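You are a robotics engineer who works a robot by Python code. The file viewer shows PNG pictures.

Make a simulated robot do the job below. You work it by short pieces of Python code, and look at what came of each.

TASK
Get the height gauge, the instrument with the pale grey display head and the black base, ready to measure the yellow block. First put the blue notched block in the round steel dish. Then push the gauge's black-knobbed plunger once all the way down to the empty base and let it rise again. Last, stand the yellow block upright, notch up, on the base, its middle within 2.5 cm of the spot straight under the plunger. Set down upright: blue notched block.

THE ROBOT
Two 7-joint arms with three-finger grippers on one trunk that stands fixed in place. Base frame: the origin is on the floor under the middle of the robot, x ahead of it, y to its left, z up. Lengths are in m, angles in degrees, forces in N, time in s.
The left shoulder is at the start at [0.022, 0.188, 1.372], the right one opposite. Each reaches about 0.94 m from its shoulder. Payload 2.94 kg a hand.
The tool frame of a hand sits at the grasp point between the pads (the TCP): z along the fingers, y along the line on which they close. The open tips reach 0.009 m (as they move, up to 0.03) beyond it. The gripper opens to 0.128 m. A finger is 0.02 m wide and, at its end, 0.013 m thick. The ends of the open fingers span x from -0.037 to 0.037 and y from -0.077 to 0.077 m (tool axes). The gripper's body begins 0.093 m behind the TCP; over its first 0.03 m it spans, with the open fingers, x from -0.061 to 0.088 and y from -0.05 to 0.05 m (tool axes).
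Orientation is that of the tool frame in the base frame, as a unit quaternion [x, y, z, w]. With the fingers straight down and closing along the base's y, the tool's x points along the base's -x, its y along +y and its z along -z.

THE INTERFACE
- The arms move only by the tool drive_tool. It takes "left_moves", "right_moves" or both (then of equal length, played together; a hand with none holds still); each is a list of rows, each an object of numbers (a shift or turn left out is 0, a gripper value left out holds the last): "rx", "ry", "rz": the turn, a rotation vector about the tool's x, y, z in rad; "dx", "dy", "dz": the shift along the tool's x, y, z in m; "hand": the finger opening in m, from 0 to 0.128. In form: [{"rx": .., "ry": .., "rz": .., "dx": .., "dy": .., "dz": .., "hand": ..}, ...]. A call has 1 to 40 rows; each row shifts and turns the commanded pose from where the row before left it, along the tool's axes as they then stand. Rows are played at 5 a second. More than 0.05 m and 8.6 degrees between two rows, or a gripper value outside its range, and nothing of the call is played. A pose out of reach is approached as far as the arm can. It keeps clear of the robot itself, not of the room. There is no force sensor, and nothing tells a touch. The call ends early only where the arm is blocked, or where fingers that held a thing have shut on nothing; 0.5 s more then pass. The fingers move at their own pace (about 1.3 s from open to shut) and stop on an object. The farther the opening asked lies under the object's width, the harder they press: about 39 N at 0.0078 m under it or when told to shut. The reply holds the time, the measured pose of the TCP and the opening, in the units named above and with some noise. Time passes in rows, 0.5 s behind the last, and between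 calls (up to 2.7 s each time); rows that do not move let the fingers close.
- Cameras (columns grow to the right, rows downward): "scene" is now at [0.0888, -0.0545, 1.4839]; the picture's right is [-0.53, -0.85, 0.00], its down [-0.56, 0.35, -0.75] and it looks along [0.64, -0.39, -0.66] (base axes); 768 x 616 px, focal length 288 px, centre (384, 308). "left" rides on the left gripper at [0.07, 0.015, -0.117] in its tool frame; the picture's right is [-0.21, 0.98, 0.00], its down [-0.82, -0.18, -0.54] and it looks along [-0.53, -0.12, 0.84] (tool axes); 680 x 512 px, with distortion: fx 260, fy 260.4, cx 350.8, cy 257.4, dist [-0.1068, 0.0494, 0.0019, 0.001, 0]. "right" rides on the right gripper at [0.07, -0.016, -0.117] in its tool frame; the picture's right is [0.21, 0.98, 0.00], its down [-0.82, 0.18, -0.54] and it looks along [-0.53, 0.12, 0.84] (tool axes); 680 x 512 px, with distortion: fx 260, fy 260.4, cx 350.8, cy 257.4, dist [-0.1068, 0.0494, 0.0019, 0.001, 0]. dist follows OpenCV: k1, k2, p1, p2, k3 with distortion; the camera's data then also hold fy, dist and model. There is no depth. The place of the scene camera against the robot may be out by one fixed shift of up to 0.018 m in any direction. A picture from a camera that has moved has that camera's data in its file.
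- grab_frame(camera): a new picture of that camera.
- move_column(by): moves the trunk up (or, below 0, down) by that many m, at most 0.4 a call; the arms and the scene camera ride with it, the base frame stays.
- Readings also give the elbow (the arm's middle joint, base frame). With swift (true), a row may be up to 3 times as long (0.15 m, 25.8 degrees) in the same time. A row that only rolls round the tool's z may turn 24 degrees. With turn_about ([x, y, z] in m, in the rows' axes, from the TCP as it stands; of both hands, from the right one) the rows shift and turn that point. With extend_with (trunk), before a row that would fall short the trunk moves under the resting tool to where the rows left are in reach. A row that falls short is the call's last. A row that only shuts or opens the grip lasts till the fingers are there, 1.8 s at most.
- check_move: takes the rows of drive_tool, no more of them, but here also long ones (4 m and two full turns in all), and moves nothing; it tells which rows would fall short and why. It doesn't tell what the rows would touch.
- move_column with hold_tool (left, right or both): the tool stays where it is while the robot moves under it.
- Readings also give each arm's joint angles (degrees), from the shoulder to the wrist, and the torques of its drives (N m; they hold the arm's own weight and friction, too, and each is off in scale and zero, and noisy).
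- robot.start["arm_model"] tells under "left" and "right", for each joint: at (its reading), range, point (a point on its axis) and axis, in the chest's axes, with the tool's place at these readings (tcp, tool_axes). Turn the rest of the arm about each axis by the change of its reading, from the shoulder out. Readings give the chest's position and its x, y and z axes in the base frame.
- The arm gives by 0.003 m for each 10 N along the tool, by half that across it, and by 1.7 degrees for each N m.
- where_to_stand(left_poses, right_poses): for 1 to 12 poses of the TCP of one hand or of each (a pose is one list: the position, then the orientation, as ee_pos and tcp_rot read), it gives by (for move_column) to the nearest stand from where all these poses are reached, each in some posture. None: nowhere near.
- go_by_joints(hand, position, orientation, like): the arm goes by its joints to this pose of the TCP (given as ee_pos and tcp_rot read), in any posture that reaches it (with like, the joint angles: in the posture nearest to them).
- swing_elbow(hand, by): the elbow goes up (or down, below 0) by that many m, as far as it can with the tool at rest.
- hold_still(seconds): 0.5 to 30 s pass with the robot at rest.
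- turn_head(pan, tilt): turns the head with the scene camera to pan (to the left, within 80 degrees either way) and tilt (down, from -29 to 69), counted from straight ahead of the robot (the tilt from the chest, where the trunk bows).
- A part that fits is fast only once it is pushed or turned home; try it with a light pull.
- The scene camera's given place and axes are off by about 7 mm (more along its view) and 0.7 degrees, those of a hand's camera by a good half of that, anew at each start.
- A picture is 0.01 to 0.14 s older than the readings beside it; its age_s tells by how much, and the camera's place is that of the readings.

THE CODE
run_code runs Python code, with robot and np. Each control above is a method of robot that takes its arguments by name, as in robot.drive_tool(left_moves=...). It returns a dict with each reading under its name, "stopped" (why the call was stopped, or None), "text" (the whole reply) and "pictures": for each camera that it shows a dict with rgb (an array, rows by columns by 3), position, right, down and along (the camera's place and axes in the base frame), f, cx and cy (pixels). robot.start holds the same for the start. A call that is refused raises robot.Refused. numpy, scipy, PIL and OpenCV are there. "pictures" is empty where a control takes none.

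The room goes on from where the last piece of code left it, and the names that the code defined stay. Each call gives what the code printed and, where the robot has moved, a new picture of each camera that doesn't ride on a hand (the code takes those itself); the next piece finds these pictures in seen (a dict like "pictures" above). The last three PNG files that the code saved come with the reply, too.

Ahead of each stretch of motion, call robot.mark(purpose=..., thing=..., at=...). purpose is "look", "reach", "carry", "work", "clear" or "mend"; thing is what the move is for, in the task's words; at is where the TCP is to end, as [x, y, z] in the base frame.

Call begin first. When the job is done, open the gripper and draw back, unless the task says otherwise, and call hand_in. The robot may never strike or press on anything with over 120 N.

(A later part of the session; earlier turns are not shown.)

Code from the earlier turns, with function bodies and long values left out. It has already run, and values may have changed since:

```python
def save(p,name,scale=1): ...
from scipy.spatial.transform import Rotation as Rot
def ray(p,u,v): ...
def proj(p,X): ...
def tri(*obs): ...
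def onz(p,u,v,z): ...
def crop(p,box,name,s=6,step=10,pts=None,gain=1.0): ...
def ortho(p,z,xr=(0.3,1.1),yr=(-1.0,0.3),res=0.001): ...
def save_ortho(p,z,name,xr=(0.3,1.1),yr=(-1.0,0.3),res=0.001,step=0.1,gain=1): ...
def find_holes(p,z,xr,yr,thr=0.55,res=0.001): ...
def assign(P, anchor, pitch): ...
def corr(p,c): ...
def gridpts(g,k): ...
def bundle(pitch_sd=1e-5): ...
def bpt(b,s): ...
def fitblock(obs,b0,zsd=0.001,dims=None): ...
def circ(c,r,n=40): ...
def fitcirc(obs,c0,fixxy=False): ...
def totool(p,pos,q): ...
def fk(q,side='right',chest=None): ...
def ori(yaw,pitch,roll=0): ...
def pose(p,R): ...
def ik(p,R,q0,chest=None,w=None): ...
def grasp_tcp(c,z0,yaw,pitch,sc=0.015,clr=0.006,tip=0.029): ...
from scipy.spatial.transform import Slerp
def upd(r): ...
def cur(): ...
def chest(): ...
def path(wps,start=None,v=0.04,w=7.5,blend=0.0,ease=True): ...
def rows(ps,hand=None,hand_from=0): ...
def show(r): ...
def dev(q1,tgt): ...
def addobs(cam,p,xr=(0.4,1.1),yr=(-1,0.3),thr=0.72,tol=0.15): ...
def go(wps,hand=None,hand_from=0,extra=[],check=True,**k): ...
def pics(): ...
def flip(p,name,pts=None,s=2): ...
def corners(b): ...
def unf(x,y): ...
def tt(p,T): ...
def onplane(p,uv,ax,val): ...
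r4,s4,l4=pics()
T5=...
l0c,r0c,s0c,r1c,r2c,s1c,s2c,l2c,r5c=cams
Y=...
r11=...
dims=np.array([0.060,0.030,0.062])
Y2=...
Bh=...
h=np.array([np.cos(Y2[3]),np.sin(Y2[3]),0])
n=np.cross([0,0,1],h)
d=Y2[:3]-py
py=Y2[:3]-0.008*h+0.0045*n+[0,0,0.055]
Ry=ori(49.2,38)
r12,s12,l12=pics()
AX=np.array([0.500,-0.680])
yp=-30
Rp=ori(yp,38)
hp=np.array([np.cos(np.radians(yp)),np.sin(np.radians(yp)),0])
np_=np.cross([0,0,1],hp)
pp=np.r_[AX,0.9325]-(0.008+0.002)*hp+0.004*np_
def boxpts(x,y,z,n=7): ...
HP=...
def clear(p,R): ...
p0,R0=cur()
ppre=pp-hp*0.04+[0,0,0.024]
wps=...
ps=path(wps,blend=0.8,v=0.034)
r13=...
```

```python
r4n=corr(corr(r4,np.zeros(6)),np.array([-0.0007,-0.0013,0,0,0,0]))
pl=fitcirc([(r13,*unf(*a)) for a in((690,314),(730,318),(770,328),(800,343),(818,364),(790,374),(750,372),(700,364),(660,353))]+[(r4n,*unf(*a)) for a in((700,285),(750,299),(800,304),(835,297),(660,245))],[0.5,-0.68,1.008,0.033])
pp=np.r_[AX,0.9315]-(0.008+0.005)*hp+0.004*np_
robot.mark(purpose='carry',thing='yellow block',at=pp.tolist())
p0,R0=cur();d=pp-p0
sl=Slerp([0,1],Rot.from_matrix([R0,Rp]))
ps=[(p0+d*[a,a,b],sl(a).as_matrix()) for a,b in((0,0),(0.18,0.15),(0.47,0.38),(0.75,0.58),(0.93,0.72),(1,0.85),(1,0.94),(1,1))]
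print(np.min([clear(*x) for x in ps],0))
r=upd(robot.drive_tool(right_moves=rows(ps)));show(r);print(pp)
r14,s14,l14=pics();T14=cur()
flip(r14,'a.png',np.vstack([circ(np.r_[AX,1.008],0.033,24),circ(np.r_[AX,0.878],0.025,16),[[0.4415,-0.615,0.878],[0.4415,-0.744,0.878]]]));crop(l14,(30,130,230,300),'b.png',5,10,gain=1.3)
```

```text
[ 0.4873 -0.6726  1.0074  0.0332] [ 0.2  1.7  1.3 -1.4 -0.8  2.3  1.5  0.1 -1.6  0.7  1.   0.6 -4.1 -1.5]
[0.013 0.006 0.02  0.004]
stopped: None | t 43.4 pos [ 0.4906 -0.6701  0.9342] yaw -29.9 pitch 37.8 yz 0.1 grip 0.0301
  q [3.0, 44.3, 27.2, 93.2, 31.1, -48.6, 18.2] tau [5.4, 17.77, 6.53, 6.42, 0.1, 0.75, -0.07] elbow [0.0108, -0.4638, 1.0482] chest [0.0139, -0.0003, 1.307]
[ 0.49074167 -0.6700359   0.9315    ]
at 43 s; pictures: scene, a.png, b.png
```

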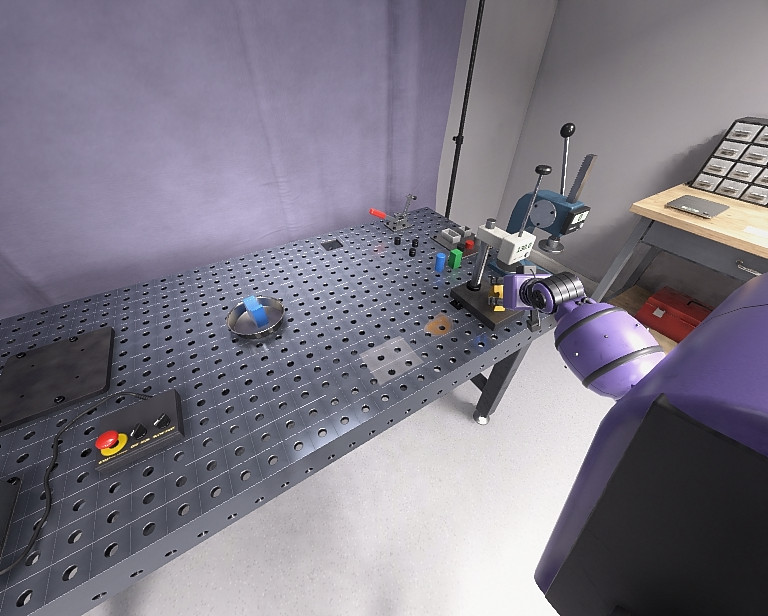

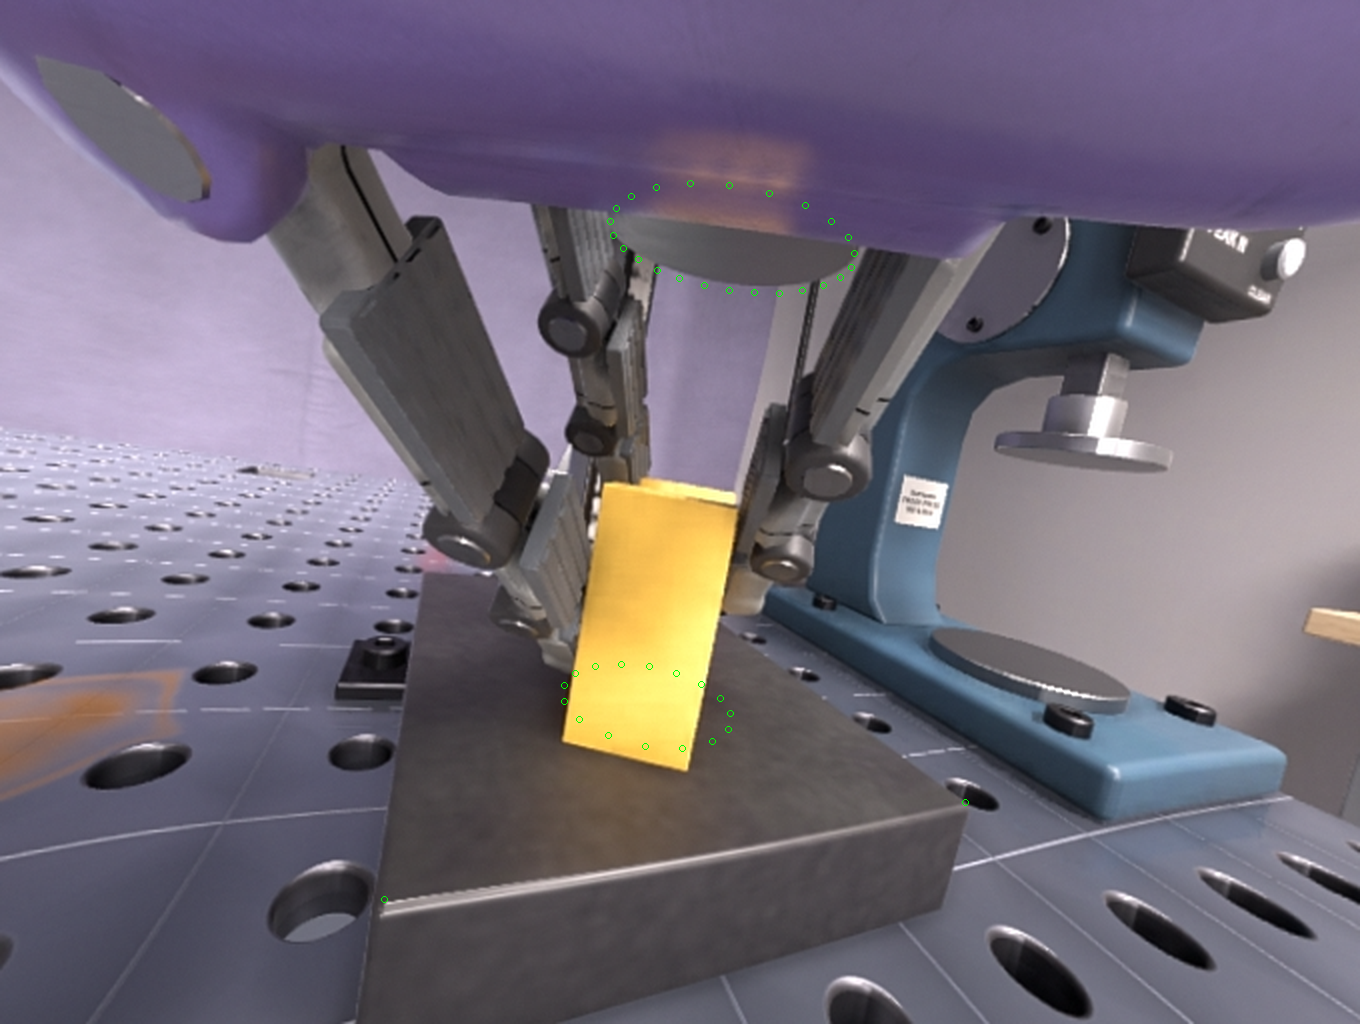

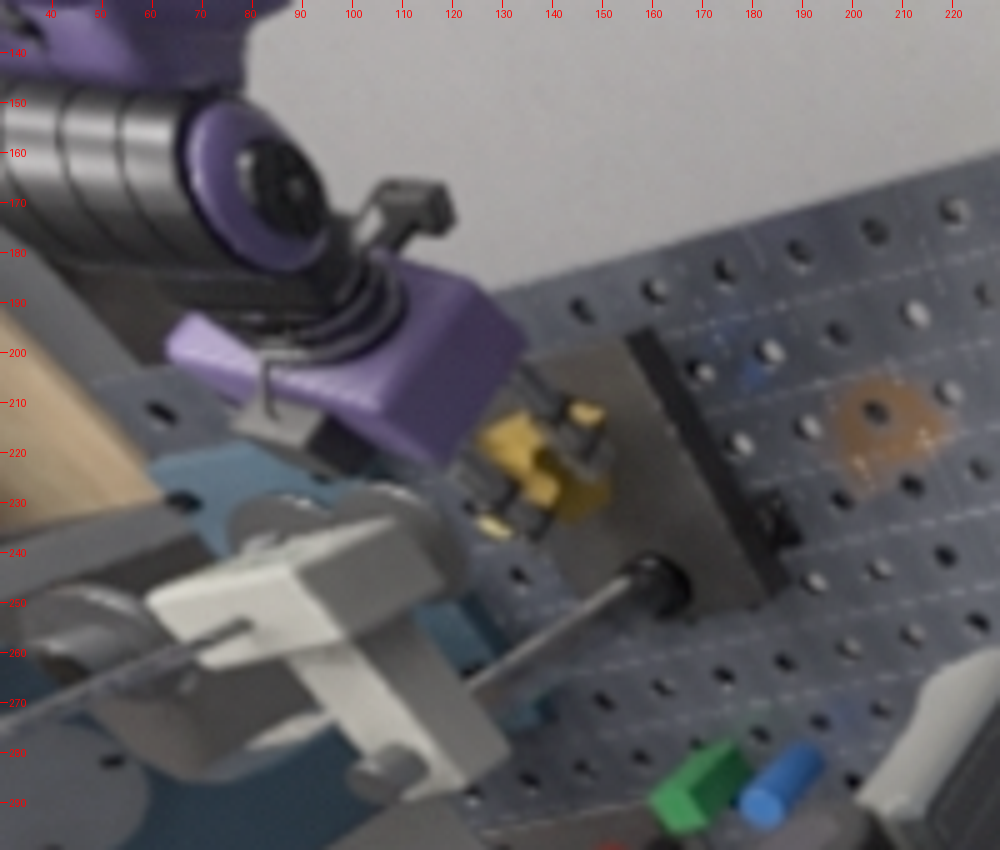

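```python
p0,R0=cur()
pe=p0-hp*0.17+[0,0,0.075]
robot.mark(purpose='clear',thing='yellow block',at=pe.tolist())
ps=path([(pe,R0)],v=0.028)
back=rows(ps,hand=0.128,hand_from=4)
print(np.min([clear(*x) for x in ps],0))
rw=[{'hand':0.062}]+back
t=robot.check_move(right_moves=rw)['text'];print(t)
if 'every row' in t:
    r=upd(robot.drive_tool(right_moves=rw));show(r)
    r15,s15,l15=pics();T15=cur()
    flip(r15,'a.png',np.vstack([circ(np.r_[AX,1.008],0.033,24),circ(np.r_[AX,0.878],0.025,16)]));crop(l15,(90,180,200,270),'b.png',9,10,gain=1.3,pts=[(145.7,220.6)]);crop(s15,(440,220,560,340),'c.png',8,10,pts=[(495.3,302.3)])
```

```text
[0.013 0.01  0.021 0.007]
every row is in reach
stopped: None | t 46.6 pos [ 0.3429 -0.5862  1.0057] yaw -30.0 pitch 38.2 yz 0.0 grip 0.1277
  q [-20.8, 36.0, 39.6, 127.9, 32.9, -59.5, 25.1] tau [-0.92, 13.99, 8.33, 6.43, -0.34, 1.53, -0.01] elbow [-0.1402, -0.4237, 1.0716] chest [0.0148, 0.0005, 1.308]
at 47 s; pictures: scene, a.png, b.png, c.png
```

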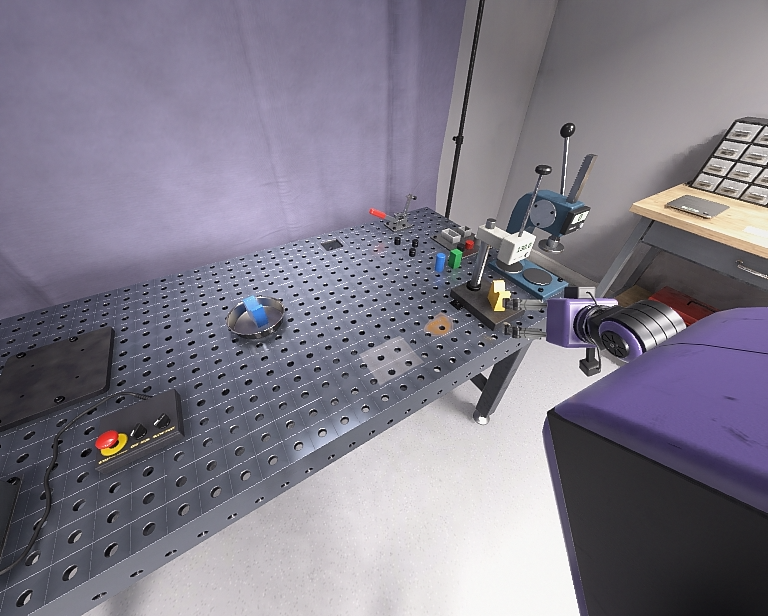

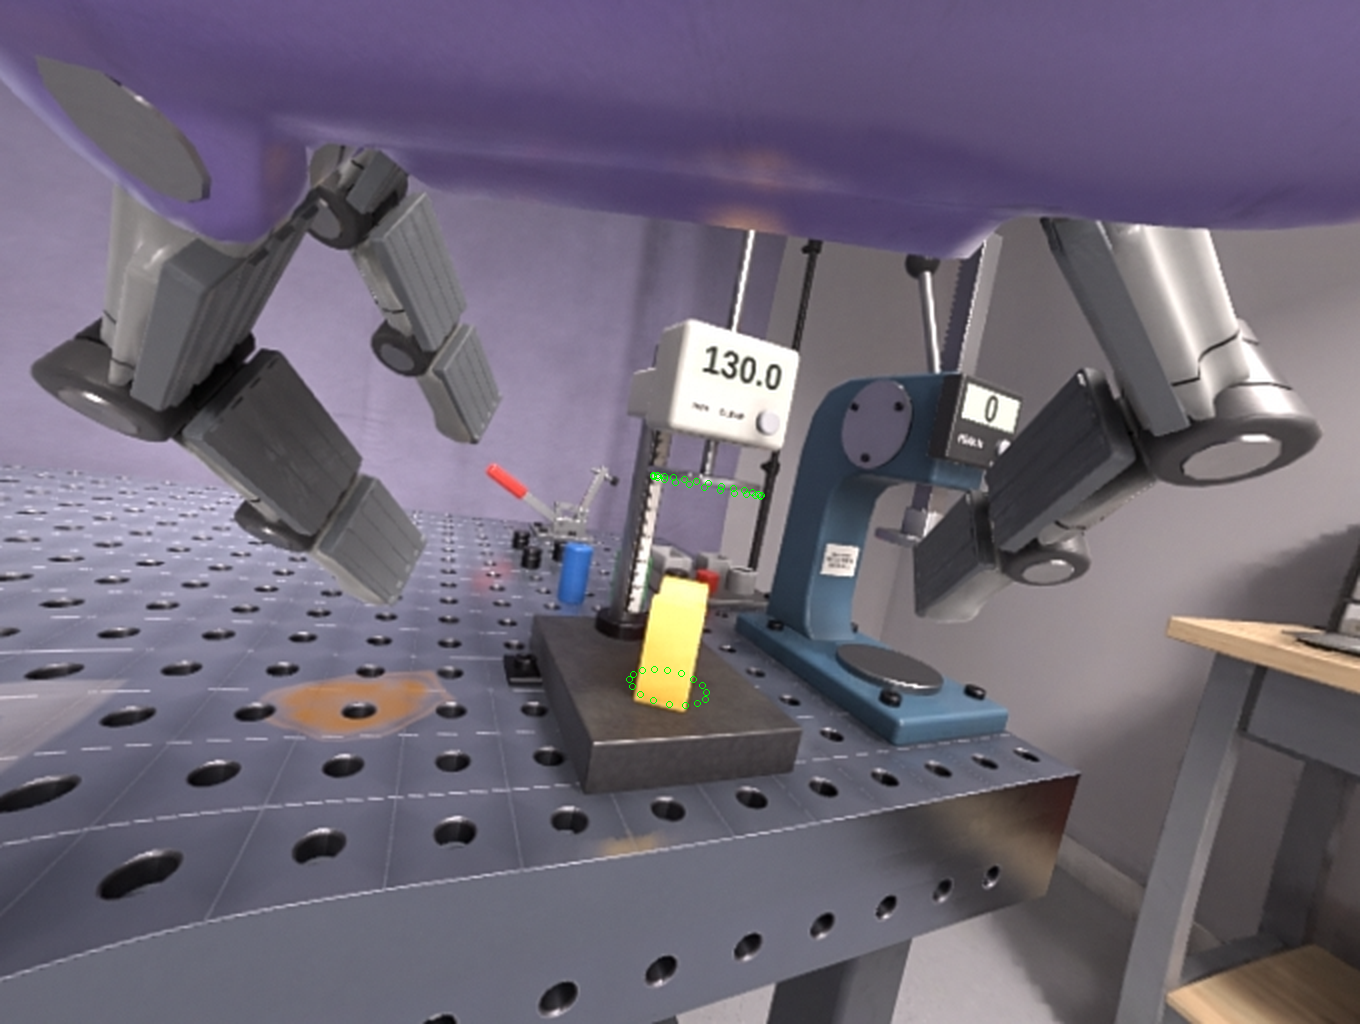

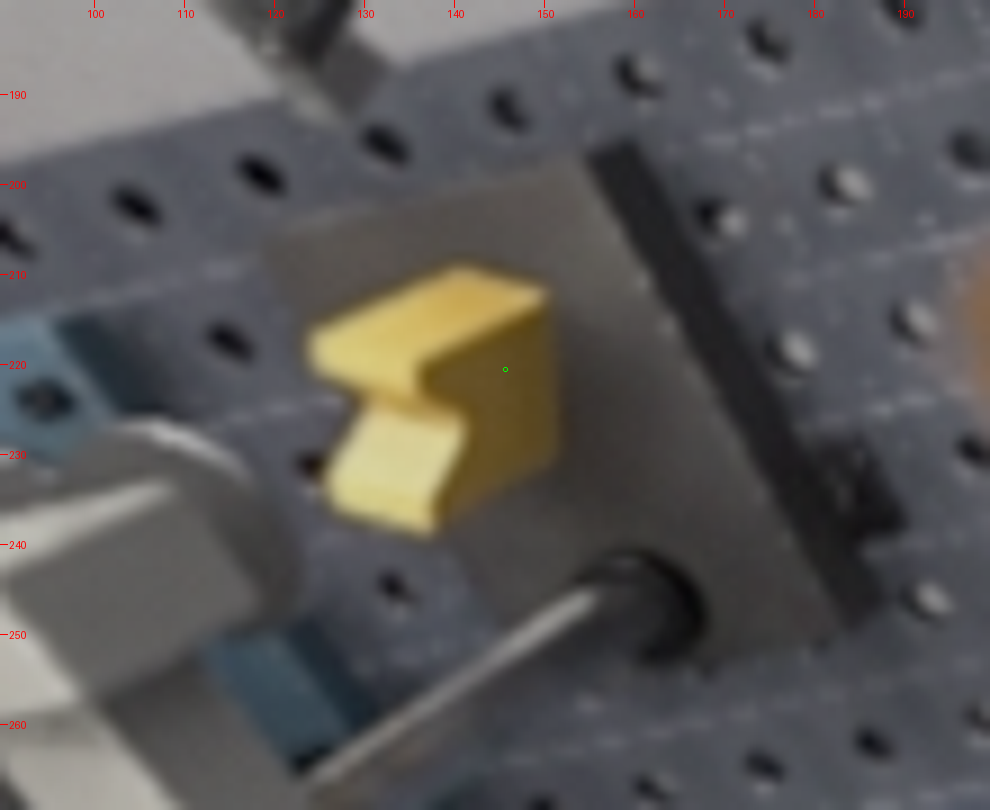

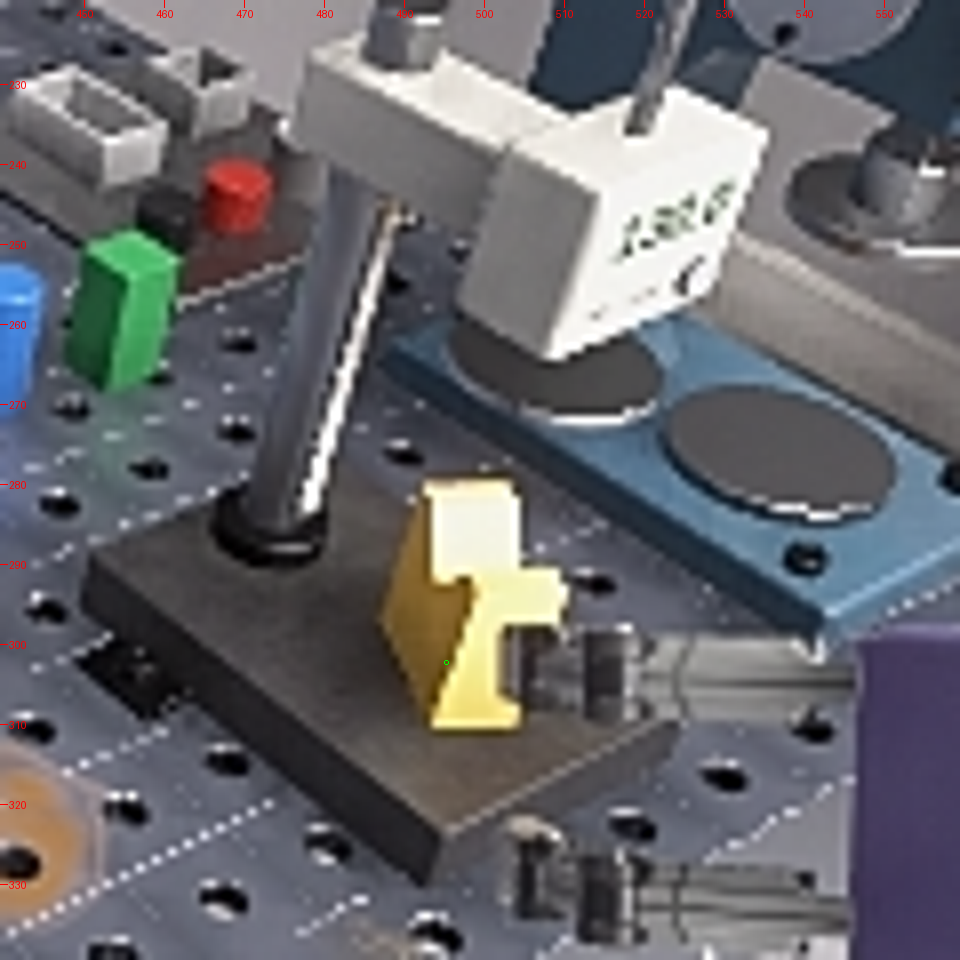

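```python
Yf=fitblock([(l15,(-1,-1,0),(141,208.8)),(l15,(-1,1,0),(150.8,212)),(l15,(1,1,0),(151.3,230.3)),(l15,(1,1,1),(138,239)),(l15,(1,-1,1),(126,235.5)),(l15,(-1,-1,1),(123.4,216.3)),(s15,(-1,1,0),(493,310.5)),(s15,(-1,-1,0),(504.3,310.5)),(s15,(1,1,0),(487,297)),(s15,(1,1,1),(492.3,279.5)),(s15,(1,-1,1),(503.3,279.5))],np.r_[0.5,-0.68,0.878,-0.52,dims],0.001,dims)
print('offset from spot',np.linalg.norm(Yf[:2]-[0.501,-0.6815]))
crop(s15,(215,280,305,350),'a.png',8,10)
```

```text
[ 0.4996 -0.6814  0.8782] -30.3 [0.061  0.0311 0.0629] res [ 0.1 -0.4  0.3  0.2  0.1  0.7 -0.4 -0.7 -0.5  0.4 -0.   0.7  0.1  0.4
 -0.1 -0.1 -0.3  0.1 -0.4  0.3  0.1  0.1  0.   0.5  0.6  0.4]
offset from spot 0.001441408051568377
at 47 s; pictures: a.png
```

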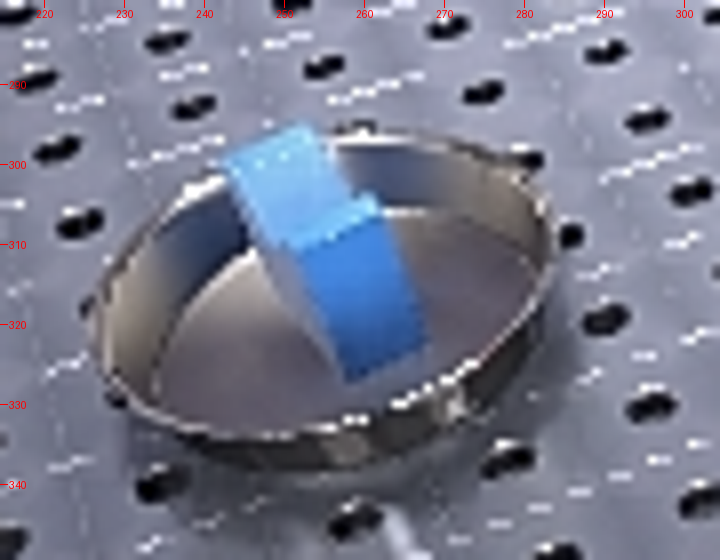

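Request:
hand_in()

```text
Handed in.
```

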